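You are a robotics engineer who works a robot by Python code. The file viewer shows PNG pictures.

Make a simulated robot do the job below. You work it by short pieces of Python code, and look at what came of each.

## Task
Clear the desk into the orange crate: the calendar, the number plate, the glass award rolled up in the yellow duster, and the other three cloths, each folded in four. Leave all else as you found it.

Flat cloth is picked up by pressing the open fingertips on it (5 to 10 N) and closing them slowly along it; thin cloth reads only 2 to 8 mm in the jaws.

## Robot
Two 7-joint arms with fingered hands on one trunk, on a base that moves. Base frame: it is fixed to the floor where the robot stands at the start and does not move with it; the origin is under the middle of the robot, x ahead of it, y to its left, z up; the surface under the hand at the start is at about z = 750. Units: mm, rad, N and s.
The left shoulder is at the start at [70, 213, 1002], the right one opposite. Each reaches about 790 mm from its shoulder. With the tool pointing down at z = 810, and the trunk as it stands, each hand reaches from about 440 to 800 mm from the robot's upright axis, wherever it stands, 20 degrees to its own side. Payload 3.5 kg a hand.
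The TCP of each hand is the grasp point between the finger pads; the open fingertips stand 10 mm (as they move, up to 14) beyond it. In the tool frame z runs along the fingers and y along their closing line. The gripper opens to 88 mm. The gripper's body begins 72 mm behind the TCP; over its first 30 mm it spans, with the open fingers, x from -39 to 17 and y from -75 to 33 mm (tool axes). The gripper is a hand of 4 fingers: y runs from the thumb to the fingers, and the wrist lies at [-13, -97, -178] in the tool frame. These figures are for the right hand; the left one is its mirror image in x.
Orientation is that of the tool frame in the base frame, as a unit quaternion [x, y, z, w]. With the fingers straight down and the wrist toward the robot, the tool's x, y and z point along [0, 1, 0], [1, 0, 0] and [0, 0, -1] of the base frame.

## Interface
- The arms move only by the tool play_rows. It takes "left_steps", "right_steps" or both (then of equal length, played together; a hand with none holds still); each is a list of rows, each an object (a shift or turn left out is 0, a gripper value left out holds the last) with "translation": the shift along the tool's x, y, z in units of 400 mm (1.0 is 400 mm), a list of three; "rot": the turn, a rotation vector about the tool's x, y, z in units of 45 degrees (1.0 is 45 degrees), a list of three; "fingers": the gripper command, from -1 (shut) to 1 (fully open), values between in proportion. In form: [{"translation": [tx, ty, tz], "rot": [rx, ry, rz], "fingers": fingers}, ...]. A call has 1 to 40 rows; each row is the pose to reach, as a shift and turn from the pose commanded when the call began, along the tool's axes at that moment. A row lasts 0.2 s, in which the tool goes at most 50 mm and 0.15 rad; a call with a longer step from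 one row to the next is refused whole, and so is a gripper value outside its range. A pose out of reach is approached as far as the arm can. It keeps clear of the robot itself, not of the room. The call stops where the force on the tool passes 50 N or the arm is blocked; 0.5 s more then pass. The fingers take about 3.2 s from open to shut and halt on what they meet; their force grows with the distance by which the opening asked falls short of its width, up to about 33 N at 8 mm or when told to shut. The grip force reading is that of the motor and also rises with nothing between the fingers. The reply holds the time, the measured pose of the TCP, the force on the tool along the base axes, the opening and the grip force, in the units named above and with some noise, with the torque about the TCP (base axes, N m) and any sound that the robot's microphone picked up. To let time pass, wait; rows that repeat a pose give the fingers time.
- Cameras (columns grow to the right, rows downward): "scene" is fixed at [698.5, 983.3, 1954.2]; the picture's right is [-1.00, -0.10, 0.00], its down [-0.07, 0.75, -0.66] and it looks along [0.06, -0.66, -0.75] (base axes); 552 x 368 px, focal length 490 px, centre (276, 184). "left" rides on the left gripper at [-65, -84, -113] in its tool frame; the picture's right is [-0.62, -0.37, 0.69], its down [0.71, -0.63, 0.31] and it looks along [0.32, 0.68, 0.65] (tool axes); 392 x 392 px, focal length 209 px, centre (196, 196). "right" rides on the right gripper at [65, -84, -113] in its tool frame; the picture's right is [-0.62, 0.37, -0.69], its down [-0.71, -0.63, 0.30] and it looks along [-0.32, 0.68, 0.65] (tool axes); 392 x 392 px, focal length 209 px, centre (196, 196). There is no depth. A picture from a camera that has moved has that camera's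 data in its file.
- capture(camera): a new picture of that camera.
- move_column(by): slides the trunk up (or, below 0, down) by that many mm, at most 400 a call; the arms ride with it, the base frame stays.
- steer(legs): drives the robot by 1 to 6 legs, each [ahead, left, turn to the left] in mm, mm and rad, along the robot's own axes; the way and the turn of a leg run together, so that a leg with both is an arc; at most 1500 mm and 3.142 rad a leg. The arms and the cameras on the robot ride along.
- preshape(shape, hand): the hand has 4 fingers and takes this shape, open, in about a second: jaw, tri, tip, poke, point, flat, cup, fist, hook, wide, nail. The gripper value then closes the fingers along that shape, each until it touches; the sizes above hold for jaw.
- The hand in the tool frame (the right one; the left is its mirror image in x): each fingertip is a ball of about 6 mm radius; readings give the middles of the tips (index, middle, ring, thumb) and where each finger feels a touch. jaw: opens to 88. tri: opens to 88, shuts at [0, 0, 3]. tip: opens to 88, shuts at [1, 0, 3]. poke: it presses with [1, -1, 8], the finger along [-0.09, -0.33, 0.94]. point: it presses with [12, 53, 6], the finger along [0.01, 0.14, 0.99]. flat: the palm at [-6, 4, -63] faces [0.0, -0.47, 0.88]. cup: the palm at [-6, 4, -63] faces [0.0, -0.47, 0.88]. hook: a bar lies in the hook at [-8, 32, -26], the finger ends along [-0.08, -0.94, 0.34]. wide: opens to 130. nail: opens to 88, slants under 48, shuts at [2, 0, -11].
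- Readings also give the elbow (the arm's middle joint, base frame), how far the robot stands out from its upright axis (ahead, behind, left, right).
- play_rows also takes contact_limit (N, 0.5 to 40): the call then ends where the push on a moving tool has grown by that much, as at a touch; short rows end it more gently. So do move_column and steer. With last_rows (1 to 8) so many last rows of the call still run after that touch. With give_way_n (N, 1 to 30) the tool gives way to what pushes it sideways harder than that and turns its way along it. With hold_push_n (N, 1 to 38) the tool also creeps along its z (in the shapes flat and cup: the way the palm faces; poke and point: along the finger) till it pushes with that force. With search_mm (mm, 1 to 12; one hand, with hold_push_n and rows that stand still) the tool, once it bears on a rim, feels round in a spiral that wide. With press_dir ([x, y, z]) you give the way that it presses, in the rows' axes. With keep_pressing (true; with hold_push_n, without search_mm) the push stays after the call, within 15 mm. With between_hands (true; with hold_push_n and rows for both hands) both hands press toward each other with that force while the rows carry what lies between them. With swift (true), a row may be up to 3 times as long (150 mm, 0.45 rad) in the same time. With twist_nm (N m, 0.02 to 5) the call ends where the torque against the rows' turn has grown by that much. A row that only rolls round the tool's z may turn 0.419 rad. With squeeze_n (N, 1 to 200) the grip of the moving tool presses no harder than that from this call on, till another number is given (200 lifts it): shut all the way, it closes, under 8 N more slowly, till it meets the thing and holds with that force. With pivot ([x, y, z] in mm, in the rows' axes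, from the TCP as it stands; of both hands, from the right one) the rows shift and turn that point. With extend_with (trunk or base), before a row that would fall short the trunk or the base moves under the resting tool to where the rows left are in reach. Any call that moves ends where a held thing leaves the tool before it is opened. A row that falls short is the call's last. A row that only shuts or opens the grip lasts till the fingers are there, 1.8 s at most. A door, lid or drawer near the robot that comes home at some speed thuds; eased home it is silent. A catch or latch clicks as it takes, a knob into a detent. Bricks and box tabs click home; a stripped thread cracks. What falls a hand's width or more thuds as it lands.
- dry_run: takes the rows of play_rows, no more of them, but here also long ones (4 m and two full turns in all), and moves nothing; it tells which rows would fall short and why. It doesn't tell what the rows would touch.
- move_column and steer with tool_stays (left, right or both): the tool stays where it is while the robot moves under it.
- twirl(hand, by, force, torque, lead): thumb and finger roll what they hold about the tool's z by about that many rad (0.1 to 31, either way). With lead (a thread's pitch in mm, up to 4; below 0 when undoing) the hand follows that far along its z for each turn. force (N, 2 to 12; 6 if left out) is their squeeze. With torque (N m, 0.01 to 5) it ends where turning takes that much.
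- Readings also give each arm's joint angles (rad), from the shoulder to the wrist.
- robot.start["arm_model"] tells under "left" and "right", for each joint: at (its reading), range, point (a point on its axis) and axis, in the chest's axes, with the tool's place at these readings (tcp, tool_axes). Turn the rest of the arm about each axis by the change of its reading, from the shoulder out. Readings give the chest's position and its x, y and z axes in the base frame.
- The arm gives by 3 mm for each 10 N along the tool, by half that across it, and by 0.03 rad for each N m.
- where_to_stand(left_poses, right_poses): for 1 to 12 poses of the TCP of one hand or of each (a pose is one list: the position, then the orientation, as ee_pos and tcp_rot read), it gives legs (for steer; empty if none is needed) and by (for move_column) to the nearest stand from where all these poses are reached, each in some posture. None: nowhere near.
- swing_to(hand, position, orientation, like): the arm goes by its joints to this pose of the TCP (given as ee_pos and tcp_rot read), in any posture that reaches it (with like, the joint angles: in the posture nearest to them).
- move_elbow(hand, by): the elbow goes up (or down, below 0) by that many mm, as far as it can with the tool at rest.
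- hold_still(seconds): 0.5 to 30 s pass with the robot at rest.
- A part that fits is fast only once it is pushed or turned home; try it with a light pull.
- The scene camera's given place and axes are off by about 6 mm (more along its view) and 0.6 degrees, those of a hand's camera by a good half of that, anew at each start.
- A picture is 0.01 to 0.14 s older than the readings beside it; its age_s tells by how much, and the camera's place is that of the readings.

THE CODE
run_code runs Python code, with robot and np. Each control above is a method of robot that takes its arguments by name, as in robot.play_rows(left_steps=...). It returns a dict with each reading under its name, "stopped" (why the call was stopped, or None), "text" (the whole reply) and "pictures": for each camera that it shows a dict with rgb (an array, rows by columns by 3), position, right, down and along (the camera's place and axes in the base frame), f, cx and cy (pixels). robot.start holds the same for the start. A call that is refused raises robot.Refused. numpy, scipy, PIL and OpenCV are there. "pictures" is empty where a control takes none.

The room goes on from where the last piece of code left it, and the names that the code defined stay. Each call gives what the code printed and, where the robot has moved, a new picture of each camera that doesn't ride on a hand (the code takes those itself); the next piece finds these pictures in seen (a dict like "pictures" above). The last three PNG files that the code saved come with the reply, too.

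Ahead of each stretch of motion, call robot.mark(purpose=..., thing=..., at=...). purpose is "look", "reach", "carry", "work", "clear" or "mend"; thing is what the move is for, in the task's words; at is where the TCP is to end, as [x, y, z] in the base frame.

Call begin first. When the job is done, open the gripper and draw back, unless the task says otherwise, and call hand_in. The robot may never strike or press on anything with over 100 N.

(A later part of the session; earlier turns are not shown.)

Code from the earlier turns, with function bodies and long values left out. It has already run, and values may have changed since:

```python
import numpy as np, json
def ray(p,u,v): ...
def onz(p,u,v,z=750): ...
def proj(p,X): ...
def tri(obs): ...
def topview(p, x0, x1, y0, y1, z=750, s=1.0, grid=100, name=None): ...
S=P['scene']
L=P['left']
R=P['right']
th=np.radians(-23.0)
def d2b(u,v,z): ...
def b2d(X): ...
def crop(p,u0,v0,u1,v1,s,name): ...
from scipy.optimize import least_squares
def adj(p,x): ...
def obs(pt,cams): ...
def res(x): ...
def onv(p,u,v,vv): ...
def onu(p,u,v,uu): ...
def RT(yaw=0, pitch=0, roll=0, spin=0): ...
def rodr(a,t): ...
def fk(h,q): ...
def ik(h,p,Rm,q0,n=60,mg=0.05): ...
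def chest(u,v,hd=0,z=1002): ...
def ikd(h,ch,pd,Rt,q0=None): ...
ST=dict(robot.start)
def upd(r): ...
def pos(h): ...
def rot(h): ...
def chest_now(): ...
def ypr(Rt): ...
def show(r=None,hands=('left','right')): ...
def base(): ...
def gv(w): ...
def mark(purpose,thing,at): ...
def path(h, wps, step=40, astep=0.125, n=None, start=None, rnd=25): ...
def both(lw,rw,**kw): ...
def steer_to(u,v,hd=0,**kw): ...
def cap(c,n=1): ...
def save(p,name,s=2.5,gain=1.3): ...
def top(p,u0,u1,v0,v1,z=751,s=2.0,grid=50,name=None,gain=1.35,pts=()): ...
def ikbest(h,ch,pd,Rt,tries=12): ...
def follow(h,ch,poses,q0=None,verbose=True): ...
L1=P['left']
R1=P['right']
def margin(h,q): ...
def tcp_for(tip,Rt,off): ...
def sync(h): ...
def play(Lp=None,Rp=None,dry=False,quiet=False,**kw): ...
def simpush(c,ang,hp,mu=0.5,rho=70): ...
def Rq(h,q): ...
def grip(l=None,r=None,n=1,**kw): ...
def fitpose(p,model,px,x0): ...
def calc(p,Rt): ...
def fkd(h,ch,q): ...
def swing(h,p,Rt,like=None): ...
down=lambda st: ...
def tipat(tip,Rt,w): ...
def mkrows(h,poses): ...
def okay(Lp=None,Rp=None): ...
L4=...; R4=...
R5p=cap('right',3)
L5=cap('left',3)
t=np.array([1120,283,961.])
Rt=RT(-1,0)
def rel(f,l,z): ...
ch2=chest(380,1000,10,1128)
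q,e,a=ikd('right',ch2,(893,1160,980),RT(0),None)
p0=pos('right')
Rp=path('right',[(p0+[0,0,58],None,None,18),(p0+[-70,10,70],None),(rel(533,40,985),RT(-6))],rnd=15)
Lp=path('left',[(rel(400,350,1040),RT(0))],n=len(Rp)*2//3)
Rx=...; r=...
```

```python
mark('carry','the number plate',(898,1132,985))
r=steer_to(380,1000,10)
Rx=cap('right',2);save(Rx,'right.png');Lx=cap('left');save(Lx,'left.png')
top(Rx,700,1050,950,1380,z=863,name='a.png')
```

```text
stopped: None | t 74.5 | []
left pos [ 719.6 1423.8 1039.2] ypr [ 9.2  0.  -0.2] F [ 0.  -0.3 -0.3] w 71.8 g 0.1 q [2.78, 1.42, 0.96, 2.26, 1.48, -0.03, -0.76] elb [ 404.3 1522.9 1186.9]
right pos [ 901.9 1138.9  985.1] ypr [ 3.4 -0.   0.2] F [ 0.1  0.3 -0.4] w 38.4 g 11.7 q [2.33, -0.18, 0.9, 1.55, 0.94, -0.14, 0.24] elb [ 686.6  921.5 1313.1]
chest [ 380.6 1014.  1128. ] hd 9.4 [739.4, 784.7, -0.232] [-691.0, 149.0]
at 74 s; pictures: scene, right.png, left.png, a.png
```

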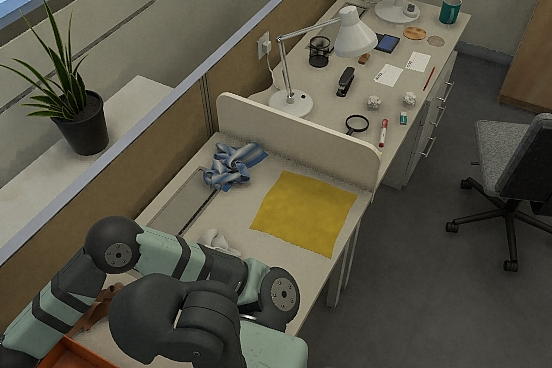

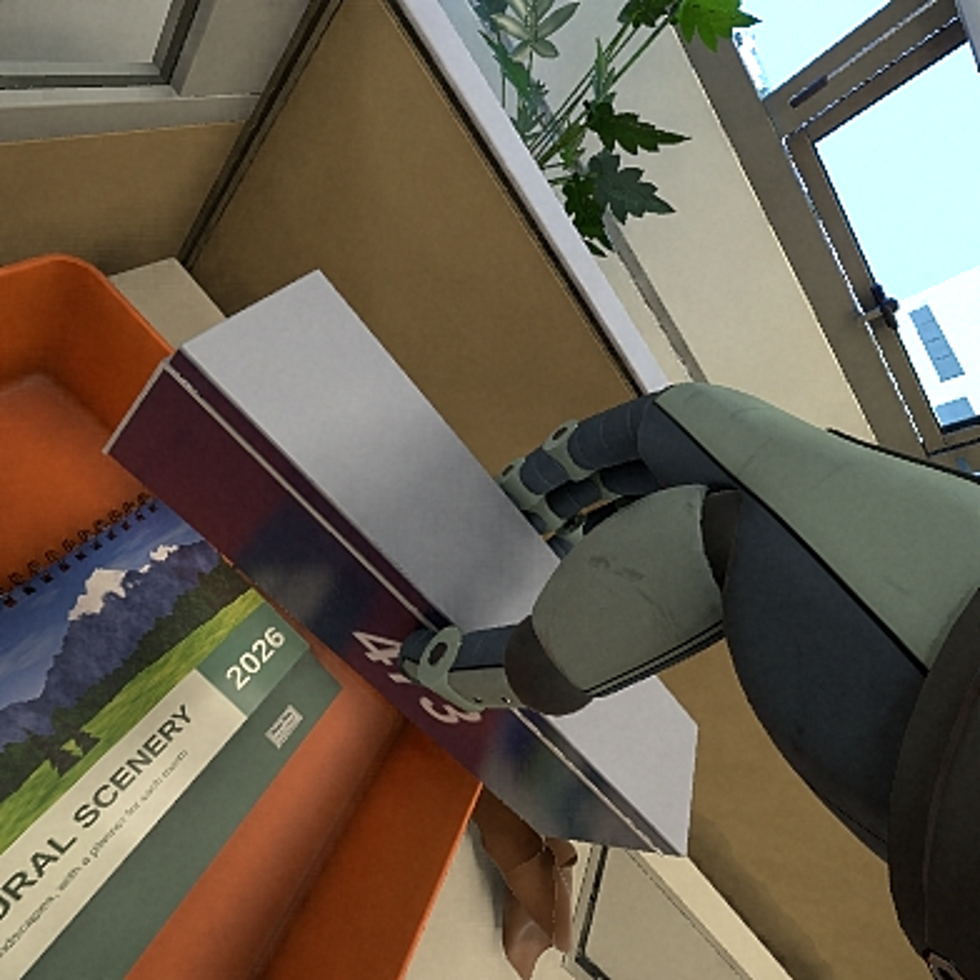

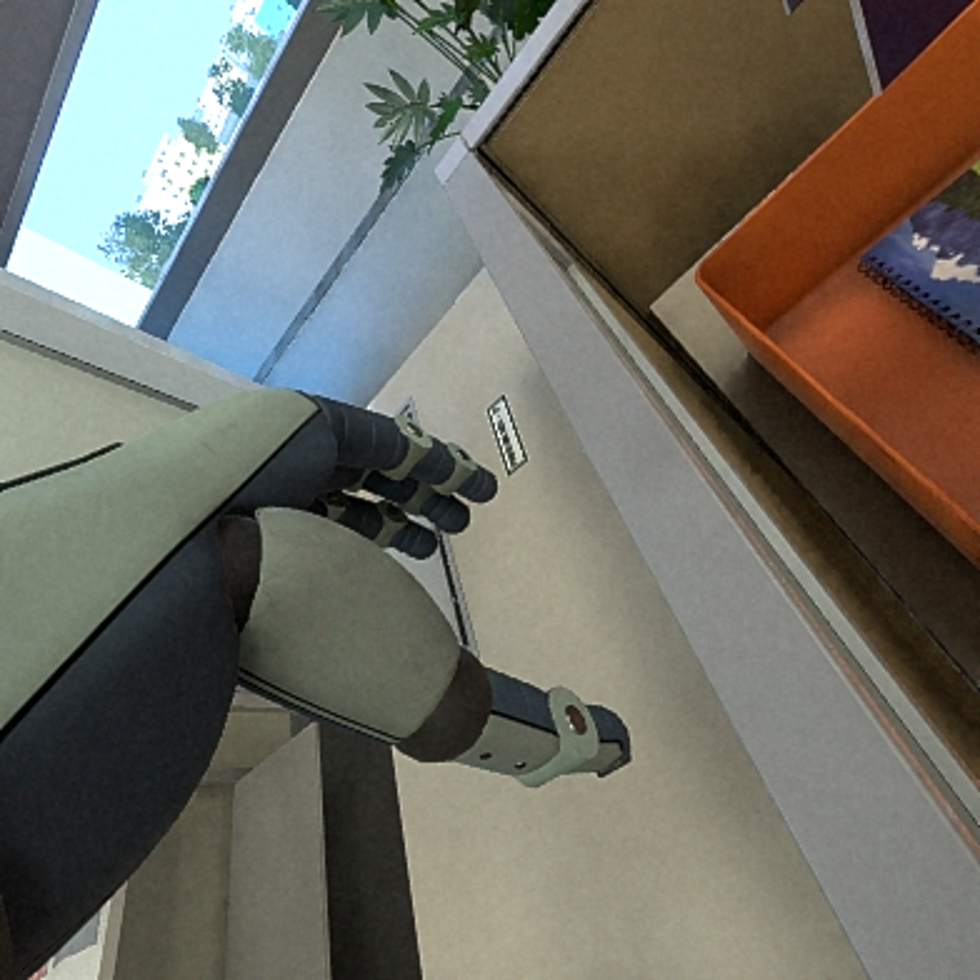

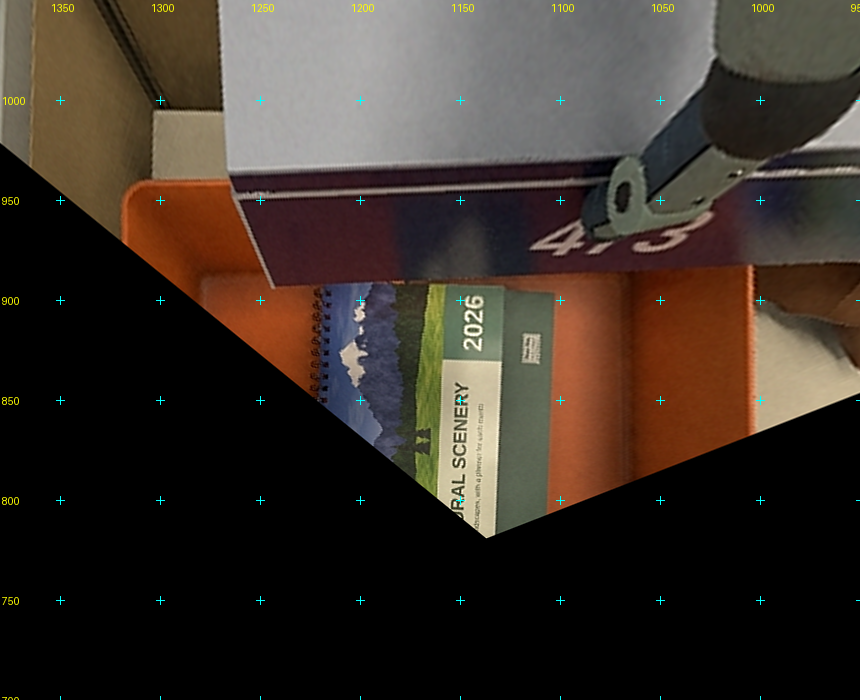

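```python
Rr=rot('right');pr=np.array(ST['right_ee_pos'])
for n,px in (('lip',(791,13)),('front',(874,95))):
    o,d=ray(Lx,px[0]/2.5,px[1]/2.5);o=Rr.inv().apply(o-pr);d=Rr.inv().apply(d)
    print(n,o+d*(92-o[0])/d[0])
for pit in (-25,-32):
    Rt=RT(0,pit)
    print(pit,[b2d(Rt.apply(x)) for x in ([0,-24,49],[0,21,14],[0,40,-40],[0,33,-100])])
    okay(None,path('right',[((895,1155,850),Rt),((895,1155,790),Rt)]))
```

```text
lip [92.   7.7  9.3]
front [ 92.  -29.2  43.7]
-25 [array([-42.5,  -0. , -34.3]), array([ 13.1,  -0. , -21.6]), array([53.2,  0. , 19.3]), array([72.2,  0. , 76.7])]
dry 7 every row is in reach
right fingertips at the last pose, as now bent (base frame): [[1296.0, 709.0, 777.0], [1291.0, 697.0, 776.0], [1287.0, 683.0, 780.0], [1251.0, 724.0, 800.0]]
-32 [array([-46.3,  -0. , -28.8]), array([ 10.4,   0. , -23. ]), array([55.1,  0. , 12.7]), array([81. ,  0. , 67.3])]
dry 8 every row is in reach
right fingertips at the last pose, as now bent (base frame): [[1294.0, 710.0, 775.0], [1289.0, 698.0, 774.0], [1286.0, 684.0, 777.0], [1252.0, 723.0, 803.0]]
at 74 s; pictures: scene
```

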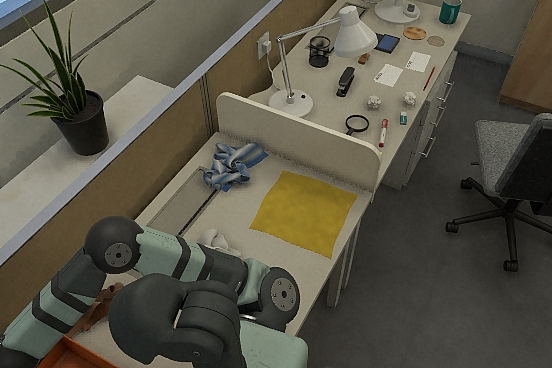

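```python
Rt=RT(0,-20);t=np.array([882,1160,797.])
mark('carry','the number plate',t)
r=play(Rp=path('right',[((882,1160,890),Rt,None,30),(t+[0,0,13],None,None,20)]))
r=play(Rp=[(t+[0,0,z],Rt,None) for z in (8,4,0,-4,-8)],contact_limit=2)
Rx=cap('right',2);save(Rx,'right.png')
```

```text
stopped: None | t 76.6 | ["right joints allow a turn about the tool's z of: [0.0, -1.92]"]
right pos [ 882.2 1159.9  809.6] ypr [  0.1 -19.8  -0. ] F [ 0.1  0.3 -0.4] w 39.1 g 12.3 q [1.87, -0.33, 0.73, 1.15, 0.82, -0.3, 0.18] elb [ 728.   967.3 1186.9]
stopped: stopped in row 4 (right hand): the force on the tool changed by as much as was asked; the commanded pose now lies on the row's line, as far along as the tool got | t 77.9 | ["right joints allow a turn about the tool's z of: [0.0, -1.745]", "stopped in row 4 (right hand): the force on the tool changed by as much as was asked; the commanded pose now lies on the row's line, as far along as the tool got"]
right pos [ 882.  1159.6  801.9] ypr [  0.  -19.9  -0.1] F [0.3 0.5 1. ] w 39.2 g 11.9 q [1.85, -0.33, 0.72, 1.14, 0.81, -0.3, 0.18] elb [ 728.4  968.8 1181.9]
at 78 s; pictures: scene, right.png
```

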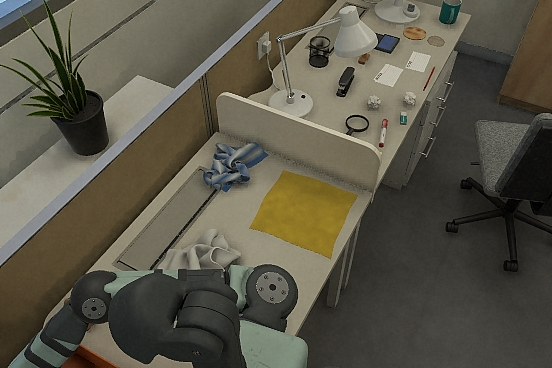

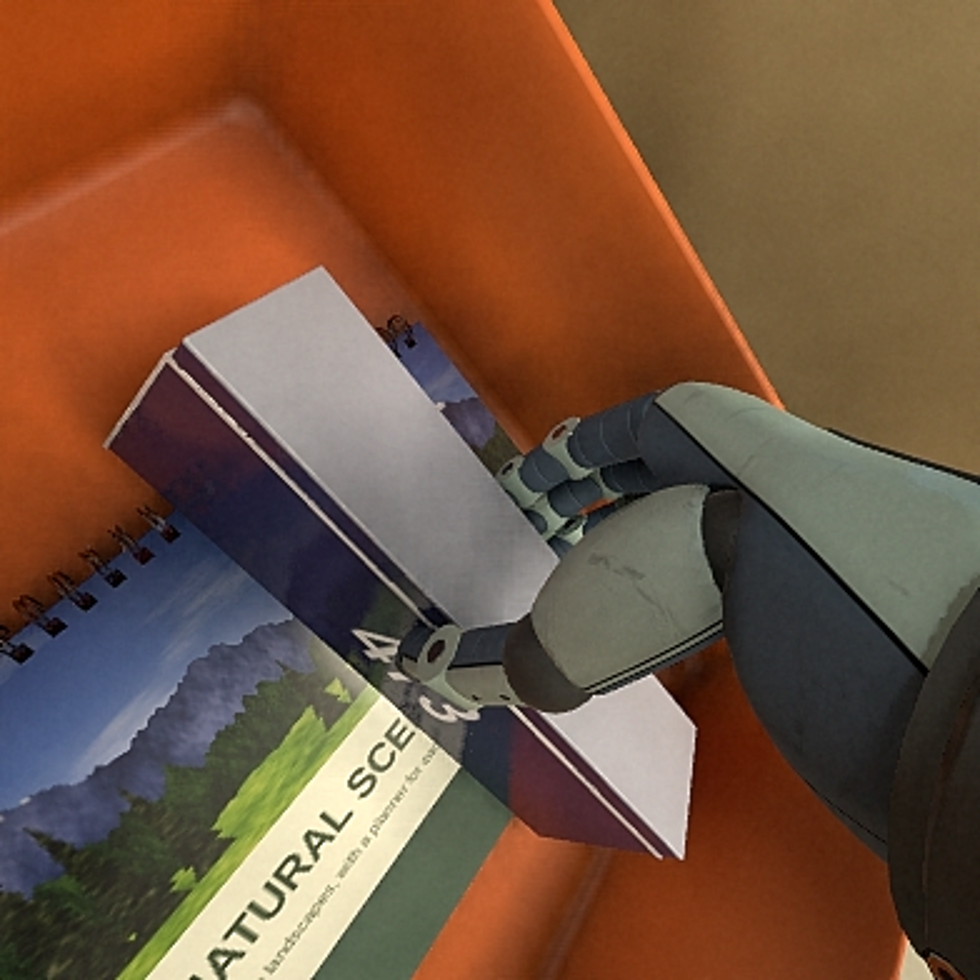

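```python
p0=pos('right')
mark('clear','the number plate',rel(488,150,940))
r=grip(r=gv(66),squeeze_n=200)
Rp=path('right',[(p0+[10,0,45],RT(0,-15),None,15),(p0+[-10,0,120],RT(10,-5)),(rel(488,150,945),RT(49+9.4),gv(66))])
if okay(None,Rp): r=play(Rp=Rp)
Rx=cap('right',2);save(Rx,'right.png');Lx=cap('left');save(Lx,'left.png')
```

```text
stopped: None | t 79.4 | ["right joints allow a turn about the tool's z of: [0.0, -1.745]"]
right pos [ 882.2 1159.4  801.8] ypr [  0.  -19.8  -0.1] F [0.2 0.3 0.1] w 65.7 g 0.1 q [1.85, -0.33, 0.72, 1.14, 0.81, -0.3, 0.18] elb [ 728.4  968.8 1181.9]
[[5.5, 38.4, 3.3], [-9.2, 38.9, 3.4], [-22.8, 38.4, 0.4], [0.4, -40.2, 2.6]] None [-0.02, 0.04, -0.01]
dry 14 every row is in reach
right fingertips at the last pose, as now bent (base frame): [[1286.0, 842.0, 943.0], [1294.0, 831.0, 942.0], [1302.0, 819.0, 945.0], [1224.0, 792.0, 943.0]]
stopped: None | t 82.5 | ["right joints allow a turn about the tool's z of: [0.349, -1.396]"]
right pos [ 838.8 1241.2  945.7] ypr [58.3 -0.1  0.2] F [0.1 0.  0.3] w 65.9 g 0.1 q [2.24, -0.19, 0.85, 1.54, 0.34, -0.13, -0.48] elb [ 702.6  927.2 1289.8]
at 82 s; pictures: scene, right.png, left.png
```

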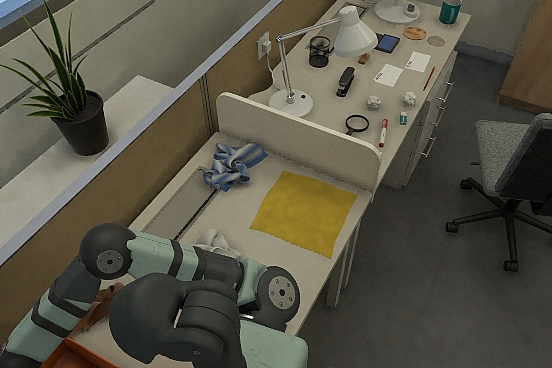

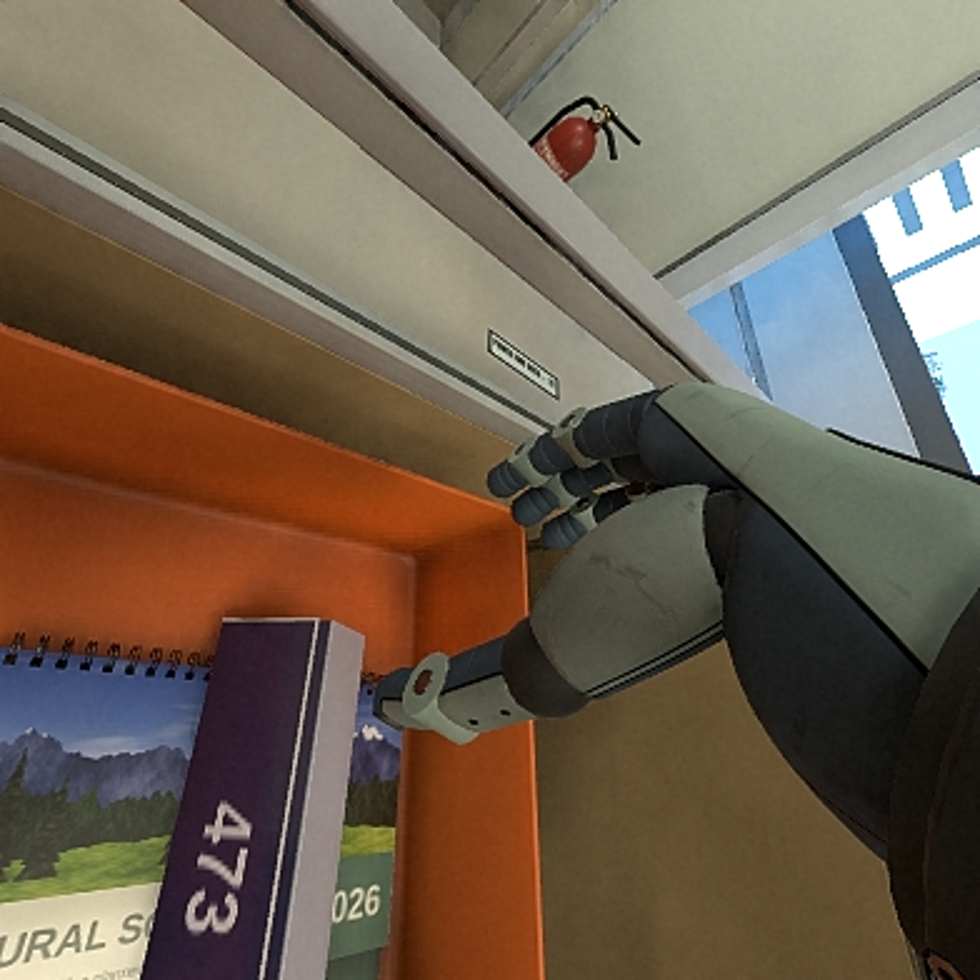

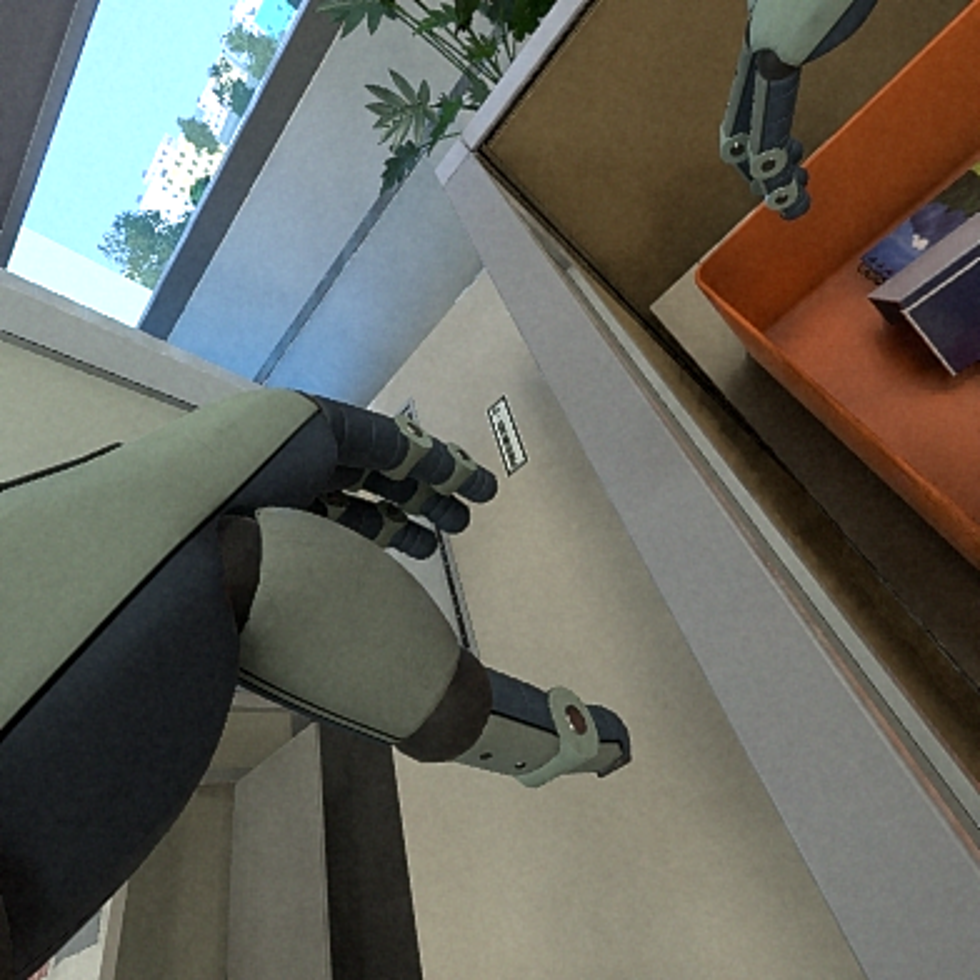

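```python
ch2=chest(105,505,0,1128)
for p,Rt in [((588,659,765),RT(49)),((610,327,768),RT(0)),((740,327,758),RT(0)),((510,327,758),RT(0)),((610,327,770),RT(0,-30)),((520,327,770),RT(0,35))]:
    q,e,a=ikd('right',ch2,p,Rt);print(p,round(e,1),round(margin('right',q),2),np.round(q,1).tolist())
mark('reach','the glass award',(593,655,945))
r=steer_to(105,505,0)
R6=cap('right',3);L6=cap('left',3);S6=cap('scene',3)
save(R6,'right.png');save(L6,'left.png');top(R6,480,720,520,780,z=785,s=3,name='a.png')
```

```text
(588, 659, 765) 0.0 0.06 [1.8, -0.3, 0.6, 1.3, 0.2, 0.1, -0.6]
(610, 327, 768) 0.0 0.61 [2.0, 0.3, 0.4, 1.9, 0.4, 0.6, -0.2]
(740, 327, 758) 0.2 0.6 [1.8, 0.2, 0.4, 1.3, 0.3, 0.1, -0.3]
(510, 327, 758) 0.2 0.28 [1.9, 0.3, 0.3, 2.2, 0.4, 0.9, -0.0]
(610, 327, 770) 0.0 0.62 [1.9, 0.2, 0.4, 1.5, 0.5, -0.3, -0.3]
(520, 327, 770) 0.0 0.17 [1.6, 0.3, 0.4, 2.2, 0.6, 1.8, 0.1]
stopped: None | t 86.2 | []
left pos [ 502.   847.9 1040.3] ypr [-0.7 -0.   0. ] F [-0.5 -0.3 -0.3] w 71.8 g 0.1 q [2.78, 1.41, 0.96, 2.26, 1.48, -0.03, -0.76] elb [ 209.2 1001.5 1187. ]
right pos [588.5 649.  946.1] ypr [48.2  0.   0.2] F [0.1 0.2 0.3] w 65.9 g 0.1 q [2.24, -0.19, 0.85, 1.54, 0.34, -0.12, -0.48] elb [ 401.   363.5 1290.1]
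chest [  97.8  503.  1128.2] hd -0.4 [284.9, 422.4, -0.413] [-691.0, 149.0]
at 86 s; pictures: scene, right.png, left.png, a.png
```

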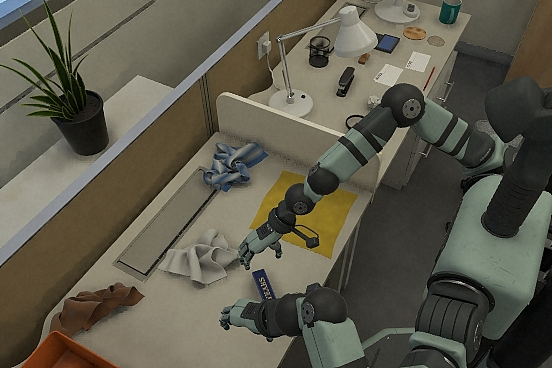

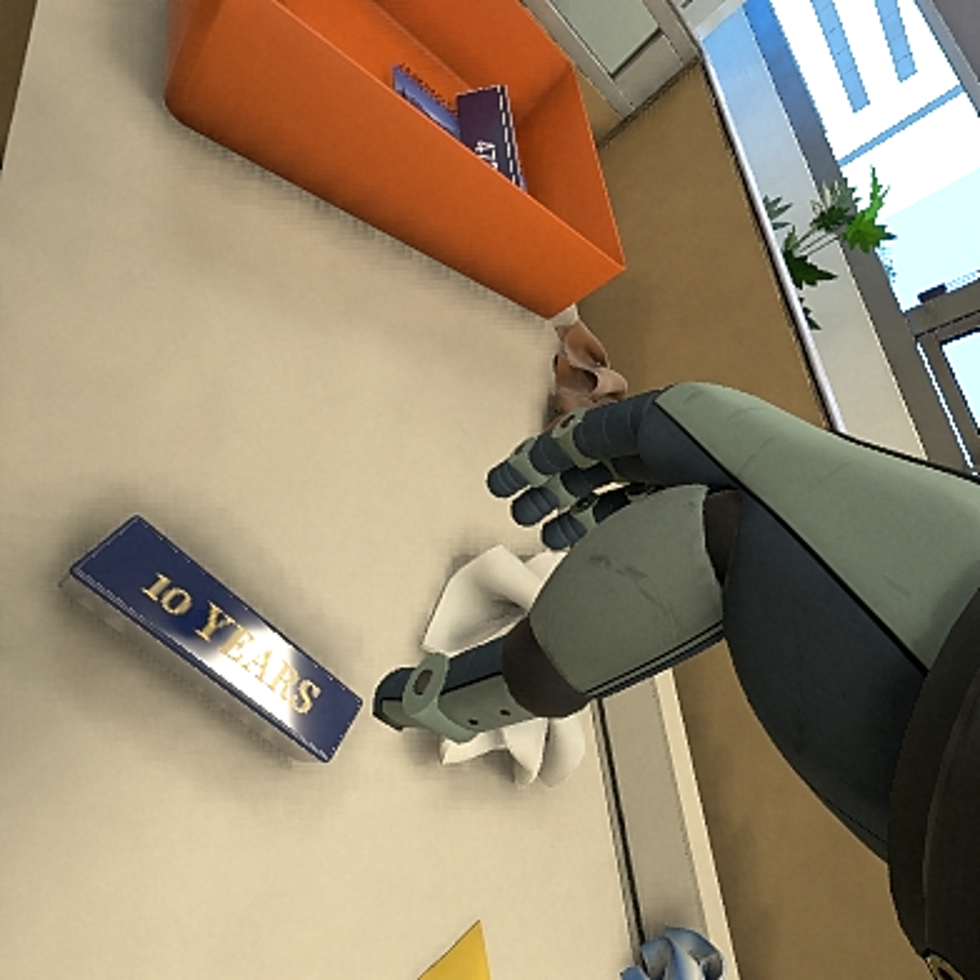

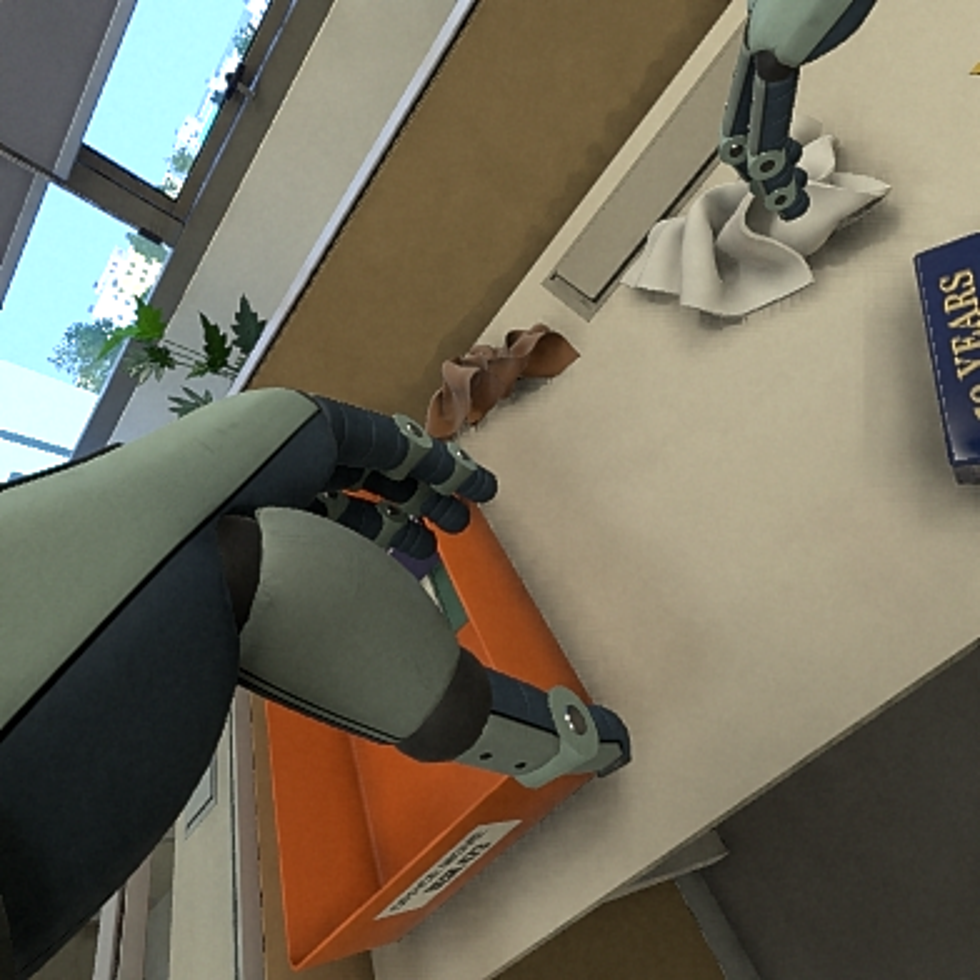

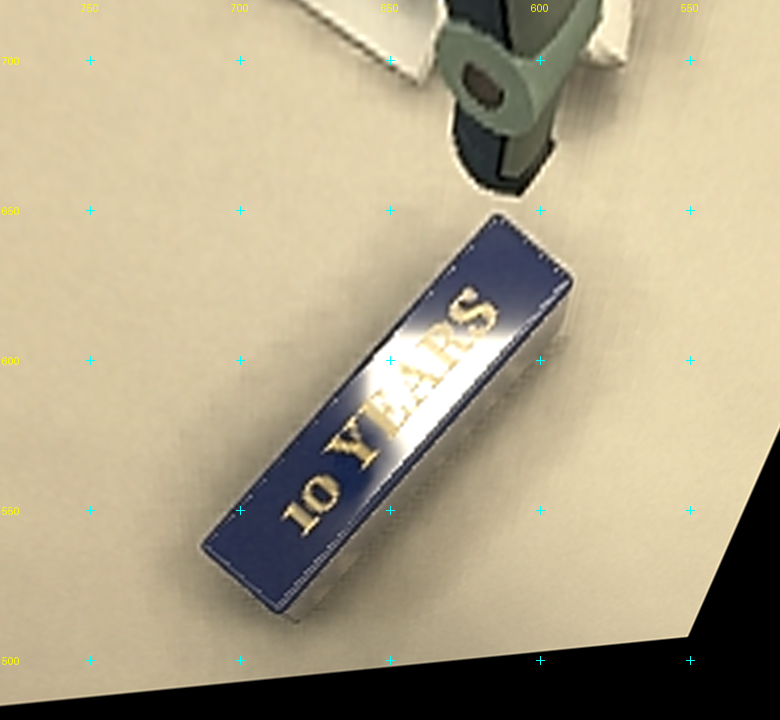

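```python
views={'S':(S,3,'scene'),'L':(L,2,'left'),'R':(R,2,'right'),'L1':(L1,2.5,'left'),'R1':(R1,2.5,'right'),'L4':(L4,2.5,'left'),'R4':(R4,2.5,'right'),'L5':(L5,2.5,'left'),'L6':(L6,2.5,'left'),'R6':(R6,2.5,'right'),'R5':(R5p,2.5,'right')}
F={'T1':({'S':(435,844),'L':(327,185),'R1':(412,340),'L4':(727,203),'R4':(18,396),'L5':(754,660),'L6':(588,321)},1),
'T2':({'S':(338,795),'R1':(460,293),'L4':(635,190),'R4':(158,333),'L5':(627,549),'L6':(542,284)},1),
'B1':({'S':(434,888),'R1':(377,322),'L4':(728,241),'L5':(757,734),'L6':(580,355)},None),
'YFL':({'S':(750,683),'L':(489,97),'R':(222,166),'R4':(190,881),'R6':(479,920),'L6':(970,73)},1.5),
'YNL':({'S':(994,776),'L':(571,236)},1.5),'YFR':({'S':(850,512),'R':(334,376),'R1':(675,763)},1.5),'YNR':({'S':(1073,587),'R':(78,503)},1.5),
'A1':({'S':(755,815),'L':(388,212),'R6':(362,702),'L6':(915,255)},None),'A2':({'S':(812,962),'L':(340,323),'R6':(137,515),'L6':(952,462)},None),
'C':({'S':(160,993),'L':(205.5,219),'L1':(446,108),'L4':(466,367),'L5':(385,868),'R6':(626,268)},None),
'P1':({'S':(487,393),'R':(512,178),'R5':(170,449)},None),'P2':({'S':(478,356),'R':(543,154),'R5':(214,397)},None),'P3':({'S':(596,284),'R':(566,298)},None)}
def mount(p,x):
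    A=np.array([p['right'],p['down'],p['along']]).T
    return adj(p,np.r_[A@x[:3],A@x[3:]])
vk=[k for k in views if k!='S'];fkeys=list(F)
def unpack(x):
    cams={'S':adj(S,x[:6])}
    for i,k in enumerate(vk):
        p,s,h=views[k];cams[k]=adj(mount(p,x[6:12] if h=='left' else x[12:18]),x[19+6*i:25+6*i])
    return cams,x[19+6*len(vk):].reshape(-1,3)
def res(x):
    cams,X=unpack(x);r=[]
    for j,k in enumerate(fkeys):
        for v,px in F[k][0].items(): r+=list((proj(cams[v],X[j])-np.array(px)/views[v][1])/0.5)
        if F[k][1] is not None: r.append((X[j][2]-x[18]-F[k][1])/0.7)
    r+=list(x[:3]/0.0105)+list(x[3:6]/7)
    for i in (6,12): r+=list(x[i:i+3]/0.006)+list(x[i+3:i+6]/3.5)
    r.append((x[18]-748.5)/1.5)
    for i in range(len(vk)): r+=list(x[19+6*i:22+6*i]/0.004)+list(x[22+6*i:25+6*i]/2.0)
    return np.array(r)
X0=[tri([(views[v][0],px[0]/views[v][1],px[1]/views[v][1]) for v,px in F[k][0].items()])[0] for k in fkeys]
x0=np.r_[np.zeros(18),749,np.zeros(6*len(vk)),np.ravel(X0)]
sol=least_squares(res,x0,x_scale='jac',loss='soft_l1');xb=sol.x
print('cost',sol.cost,'desk z',xb[18])
for i in (0,6,12): print(np.round(np.degrees(xb[i:i+3]),2).tolist(),xb[i+3:i+6])
for i,k in enumerate(vk): print(k,np.round(np.degrees(xb[19+6*i:22+6*i]),2).tolist(),b2d(xb[22+6*i:25+6*i]))
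cams,X=unpack(xb)
for k,x in zip(fkeys,X): print(k,b2d(x))
```

```text
cost 28.269795297594307 desk z 748.7216593558314
[0.78, -0.14, 0.09] [-0.3  1.4  0.6]
[0.29, 0.48, 0.13] [-1.4 -1.5  4. ]
[-0.02, 0.16, -0.42] [-1.8  2.1 -1.3]
L [-0.21, 0.23, 0.18] [ 0.4 -0.8 -0.5]
R [-0.08, -0.16, 0.02] [1.3 1.1 0.1]
L1 [0.08, 0.13, 0.02] [-0.3  0.2 -1. ]
R1 [0.03, -0.02, -0.24] [-1.2  0.1  0.6]
L4 [-0.02, -0.03, -0.2] [-0.6 -0.7  2.6]
R4 [-0.13, 0.03, 0.19] [ 0.5 -0.9  0.2]
L5 [-0.08, -0.01, -0.09] [ 1.2 -0.  -0.9]
L6 [0.04, -0.41, -0.07] [0.7 1.8 0.5]
R6 [-0.02, 0.15, 0.06] [-1.1 -0.3 -0.5]
R5 [-0.01, 0.04, -0.01] [-0.6 -0.3 -0.7]
T1 [902.4 762.4 749.7]
T2 [1020.8  761.   749.7]
B1 [875.5 795.3 750.9]
YFL [741.1 466.3 750.4]
YNL [480.7 449.3 750.4]
YFR [762.1 211.6 750. ]
YNR [502.4 193.3 750.1]
A1 [645.3 611.2 785.3]
A2 [534.4 708.  786.6]
C [ 952.6 1003.9  859.6]
P1 [1097.7  375.8  914.4]
P2 [1099.3  376.9  965.1]
P3 [1096.7  180.9  916.2]
at 86 s; pictures: none, as the robot has not moved
```

```python
XS=xb[:6].copy();MT={'left':xb[6:12].copy(),'right':xb[12:18].copy()};ZD=748.7
def cap(c,n=1):
    ps=[robot.capture(camera=c)['pictures'][c] for i in range(n)]
    p=dict(ps[-1]);p['rgb']=np.mean([q['rgb'] for q in ps],0).round().astype(np.uint8)
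    for k in ('position','right','down','along'): p[k]=np.mean([q[k] for q in ps],0)
    return adj(p,XS) if c=='scene' else mount(p,MT[c])
R6c=mount(R6,MT['right'])
cs=np.array([b2d(onz(R6c,u/2.5,v/2.5,785.5)) for u,v in ((137,515),(362,702),(327,763),(68,573))]);print(cs)
c=cs.mean(0);ax=(cs[1]+cs[2]-cs[0]-cs[3])/2;ya=np.degrees(np.arctan2(ax[1],ax[0]))+90;print(c,ya,np.linalg.norm(ax))
Rt=RT(ya);t=tcp_for((c[0],c[1],766),Rt,(-2,0,3))
Rp=path('right',[(t+[0,0,45],Rt,gv(62)),(t,None,None,18)])
if okay(None,Rp):
    mark('reach','the glass award',t)
    r=play(Rp=Rp);save(cap('right'),'a.png')
    if not r['stopped'] and np.linalg.norm(ST['right_force'])<3:
        r=grip(r=-1,n=2,squeeze_n=25)
    save(cap('right'),'right.png')
```

```text
[[536.5 709.4 785.5]
 [647.2 611.6 785.5]
 [625.2 586.  785.5]
 [513.8 682.4 785.5]]
[580.7 647.3 785.5] 48.83577324093638 147.49047884585548
dry 8 every row is in reach
right fingertips at the last pose, as now bent (base frame): [[819.0, 393.0, 766.0], [825.0, 380.0, 766.0], [831.0, 367.0, 769.0], [750.0, 354.0, 766.0]]
stopped: None | t 88.4 | ["right joints allow a turn about the tool's z of: [0.873, -1.222]"]
right pos [578.3 648.5 768.5] ypr [49.   0.1  0.1] F [0.1 0.3 0.1] w 64.0 g 0.2 q [1.73, -0.22, 0.8, 1.39, 0.34, 0.19, -0.75] elb [ 447.6  369.1 1152. ]
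stopped: None | t 90.9 | ["right joints allow a turn about the tool's z of: [0.873, -1.222]"]
right pos [578.3 648.4 768.3] ypr [49.   0.1  0.1] F [0.3 0.2 0.1] w 24.8 g 25.1 q [1.73, -0.22, 0.79, 1.39, 0.34, 0.19, -0.75] elb [ 447.6  369.1 1152. ]
[[4.7, 20.3, 3.5], [-9.0, 19.0, 3.1], [-22.8, 18.0, 0.6], [1.0, -23.2, 2.9]] [[4.9, 17.9, 3.9], [-9.1, 16.3, 2.9], [-23.5, 15.6, -0.1], [0.9, -20.0, 2.7]] [-0.01, 0.05, 0.0]
at 91 s; pictures: scene, a.png, right.png
```

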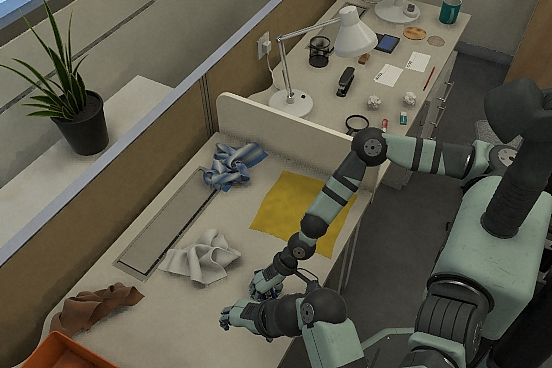

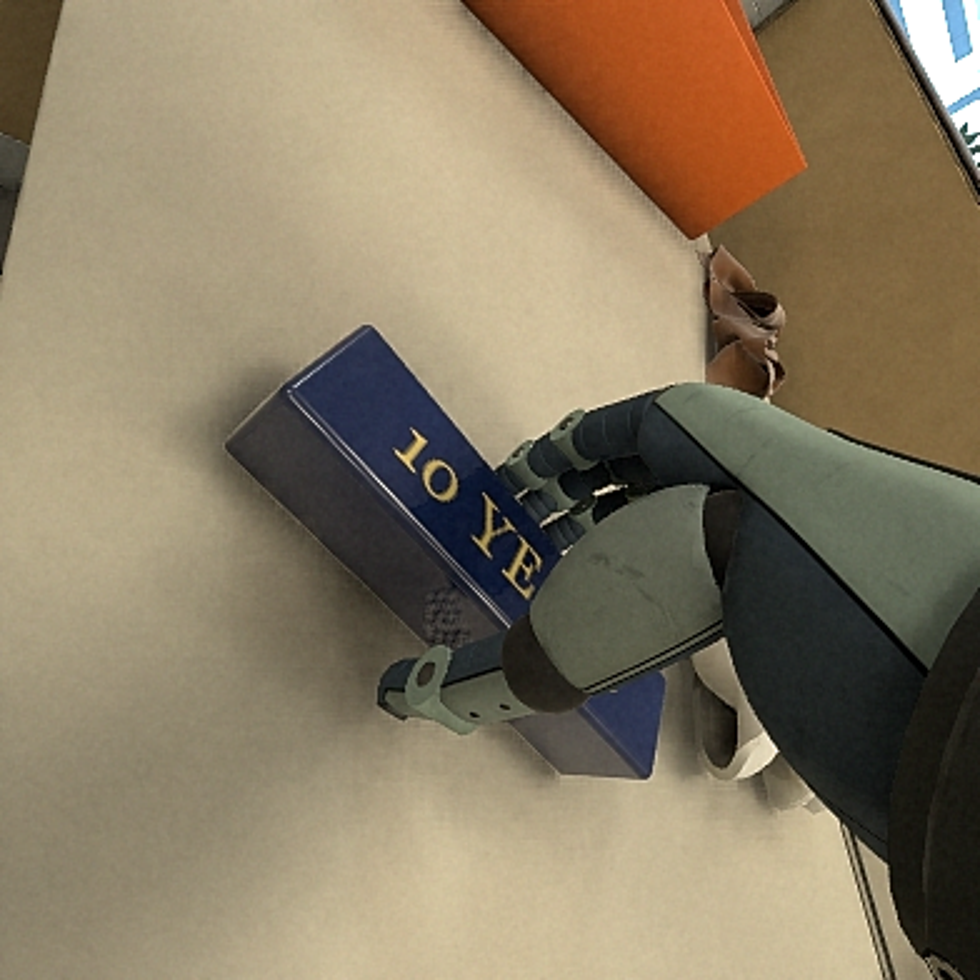

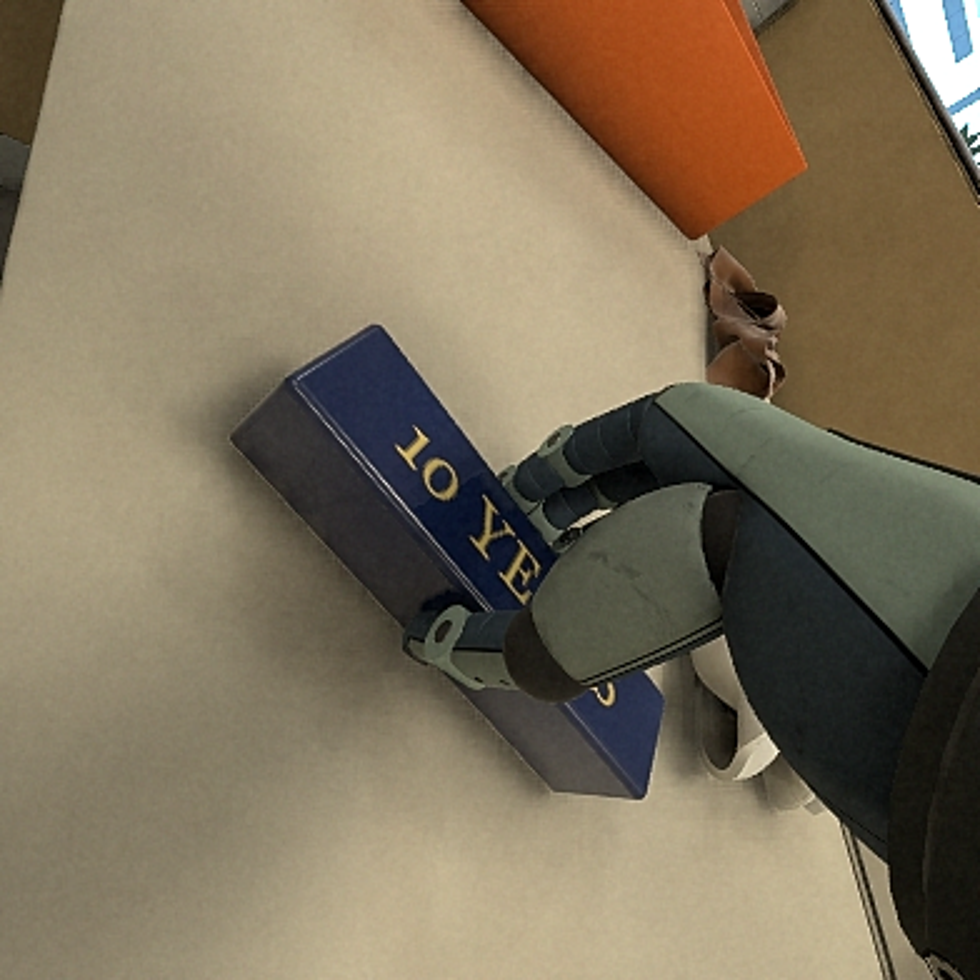

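```python
Rx=cap('right',2)
am=np.array([[-17.5,74,17.5],[17.5,74,17.5],[-17.5,74,-17.5],[-17.5,-74,17.5],[17.5,-74,17.5],[-17.5,-74,-17.5]])
px=np.array([(287,378),(378,323),(231,439),(642,799),(664,700),(552,793)])/2.5
Ra,ta,e=fitpose(Rx,am,px,np.r_[0,0,th+np.radians(45),d2b(580,647,767)])
print(e,b2d(ta),Ra.as_euler('zyx',degrees=True)-[np.degrees(th),0,0])
aw_t=rot('right').inv().apply(ta-np.array(ST['right_ee_pos']));dy=Ra.as_euler('zyx',degrees=True)[0]-np.degrees(th)-ypr(rot('right'))[0];print(aw_t,dy)
Rt=RT(4.8-dy);t=tcp_for((614,330,768),Rt,aw_t);t[2]=770.5
p0=pos('right')
Rp=path('right',[(p0+[0,-5,35],None,None,18),(t+[0,10,45],Rt,None,35),(t+[0,0,9],None,None,18)])
if okay(None,Rp):
    mark('carry','the glass award',t)
    r=play(Rp=Rp)
    if not r['stopped']: r=play(Rp=[(t+[0,0,z],Rt,None) for z in (6,3,0,-2,-4)],contact_limit=3)
    save(cap('right'),'right.png')
```

```text
0.9128741908545521 [581.4 647.5 766.4] [43.4 -0.6 -1.6]
[-2.9  1.4  1.9] -5.5472016264945765
dry 15 every row is in reach
right fingertips at the last pose, as now bent (base frame): [[714.0, 68.0, 777.0], [710.0, 54.0, 777.0], [707.0, 41.0, 780.0], [671.0, 73.0, 778.0]]
stopped: None | t 94.9 | ["right joints allow a turn about the tool's z of: [2.094, -4.014]"]
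right pos [612.1 333.1 781. ] ypr [10.2 -0.2 -0.3] F [ 0.2  0.1 -4.5] w 23.9 g 24.9 q [1.93, 0.48, 0.55, 1.89, 0.36, 0.49, -0.56] elb [ 423.6  163.6 1199.2]
stopped: stopped in row 5 (right hand): the force on the tool changed by as much as was asked; the commanded pose now lies on the row's line, as far along as the tool got | t 96.6 | ["right joints allow a turn about the tool's z of: [2.094, -4.014]", "stopped in row 5 (right hand): the force on the tool changed by as much as was asked; the commanded pose now lies on the row's line, as far along as the tool got"]
right pos [612.5 332.7 769.6] ypr [10.2 -0.   0.3] F [ 0.1  0.3 -3.4] w 23.9 g 24.9 q [1.89, 0.48, 0.54, 1.86, 0.32, 0.5, -0.58] elb [ 425.   163.  1189.9]
at 97 s; pictures: scene, right.png
```

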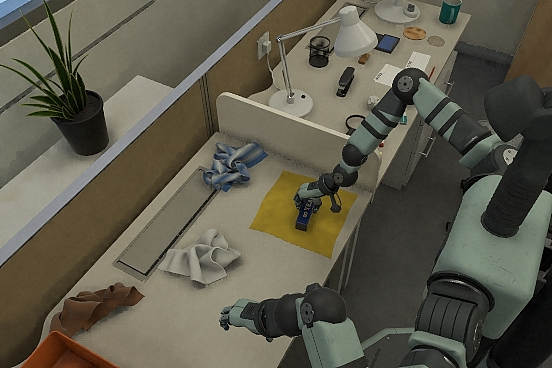

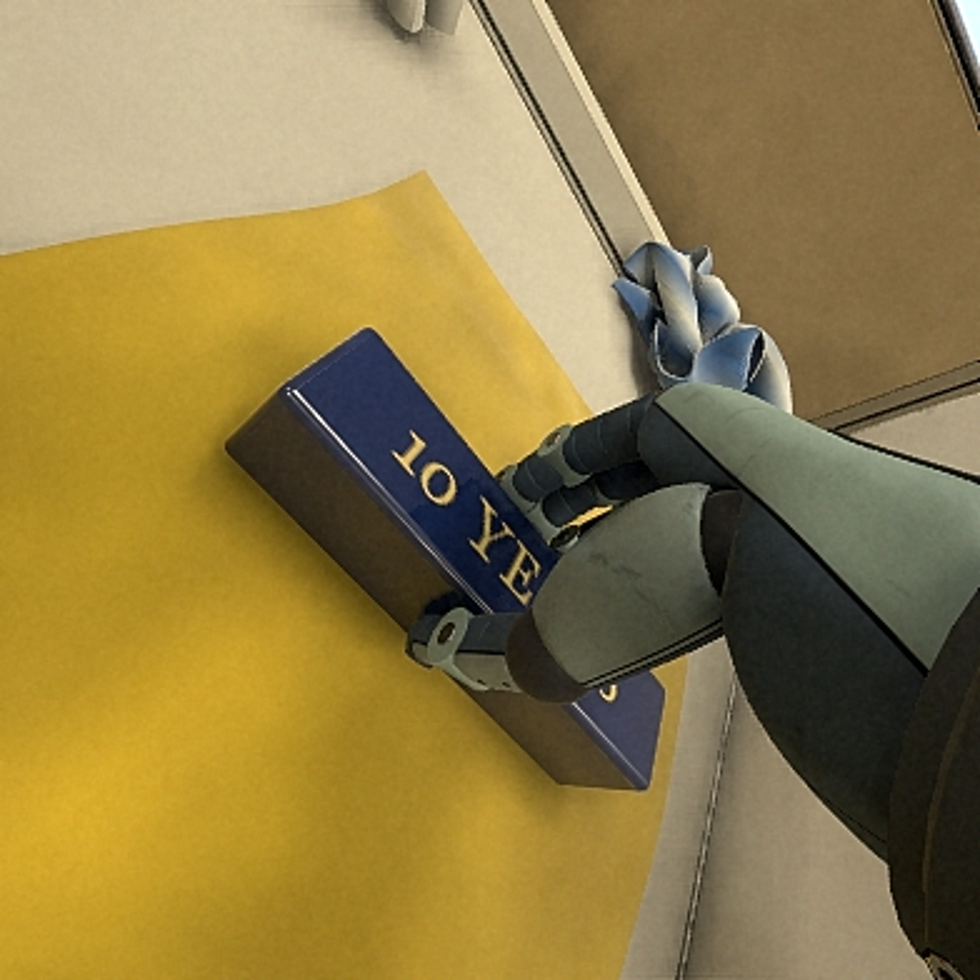

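```python
p0=pos('right');Rt=rot('right')
mark('carry','the glass award',p0+[13,1,-1.5])
r=play(Rp=[(p0+d,Rt,None) for d in ([2,0,3],[8,0.6,4],[13,1,2.5],[13,1,0],[13,1,-1.8])])
mark('clear','the glass award',p0+[13,1,60])
r=grip(r=gv(50),squeeze_n=200)
Rx=cap('right',2);save(Rx,'right.png')
for cu,cv,cz in [(160,420,1128),(98,503,1128),(170,380,1128)]:
  ch2=chest(cu,cv,0,cz);print(cu,cv)
  for h,p,Rt in [('left',(512,410,757),RT(-25)),('left',(665,422,785),RT(-25,-40)),('right',(522,240,757),RT(5)),('right',(675,252,785),RT(5,-40)),('right',(665,335,775),RT(5,-60)),('left',(665,335,775),RT(5,-60))]:
    q,e,a=ikd(h,ch2,p,Rt);print('  ',h,p,round(e,1),round(margin(h,q),2),np.round(q,1).tolist())
```

```text
stopped: None | t 97.9 | ["right joints allow a turn about the tool's z of: [1.92, -4.189]"]
right pos [624.7 334.3 769.3] ypr [10.2  0.2  0.3] F [ 0.9  0.3 -0.8] w 23.9 g 24.0 q [1.88, 0.46, 0.55, 1.81, 0.32, 0.47, -0.58] elb [ 428.7  167.6 1187.1]
stopped: None | t 99.4 | ["right joints allow a turn about the tool's z of: [1.92, -4.189]"]
right pos [625.  334.7 767.2] ypr [10.2 -0.   0.3] F [0.1 0.2 0.1] w 51.9 g 0.1 q [1.88, 0.46, 0.55, 1.8, 0.31, 0.47, -0.58] elb [ 429.   169.2 1186. ]
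[[4.6, 30.6, 2.9], [-9.0, 31.5, 2.8], [-22.9, 32.3, 0.0], [1.0, -32.3, 3.2]] None [0.0, 0.03, -0.01]
160 420
   left (512, 410, 757) 0.0 0.38 [1.7, 0.0, 0.9, 2.1, 0.9, 0.9, -0.0]
   left (665, 422, 785) 0.1 0.11 [1.7, -0.3, 0.7, 0.8, 0.9, -0.7, -0.8]
   right (522, 240, 757) 0.3 0.16 [1.8, 0.6, 0.4, 2.4, 0.4, 1.0, -0.4]
   right (675, 252, 785) 0.0 0.56 [1.8, 0.2, 0.6, 1.2, 0.7, -0.6, -0.5]
   right (665, 335, 775) 0.2 0.14 [1.4, -0.3, 0.0, 0.2, 0.4, -1.5, -0.2]
   left (665, 335, 775) 45.6 0.05 [1.3, -0.4, 0.1, 0.1, -0.4, -1.5, 0.9]
98 503
   left (512, 410, 757) 0.0 0.24 [1.7, -0.2, 0.9, 1.7, 0.8, 0.6, -0.2]
   left (665, 422, 785) 68.2 0.05 [1.6, -0.4, 0.5, 0.6, 0.7, -1.0, -0.5]
   right (522, 240, 757) 0.0 0.37 [2.0, 0.8, 0.3, 2.1, 0.1, 0.7, -0.9]
   right (675, 252, 785) 0.2 0.5 [1.6, 0.1, 0.3, 0.6, 0.6, -1.0, -0.7]
   right (665, 335, 775) 37.2 0.05 [1.3, -0.1, -0.0, 0.1, 0.0, -1.6, -0.0]
   left (665, 335, 775) 126.2 0.05 [1.3, -0.4, 0.1, 0.1, -0.4, -1.5, 1.0]
170 380
   left (512, 410, 757) 0.0 0.27 [1.6, 0.2, 0.9, 2.2, 0.9, 1.0, -0.1]
   left (665, 422, 785) 0.1 0.28 [1.7, -0.1, 0.7, 1.0, 0.9, -0.6, -0.8]
   right (522, 240, 757) 0.1 0.16 [1.8, 0.3, 0.6, 2.4, 0.9, 1.1, 0.2]
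   right (675, 252, 785) 0.0 0.5 [1.8, 0.1, 0.6, 1.2, 0.8, -0.6, -0.5]
   right (665, 335, 775) 0.2 0.07 [1.4, -0.3, 0.0, 0.2, 0.4, -1.5, -0.1]
   left (665, 335, 775) 16.7 0.05 [1.5, -0.4, 0.1, 0.5, -0.2, -1.3, 0.7]
at 99 s; pictures: scene, right.png
```

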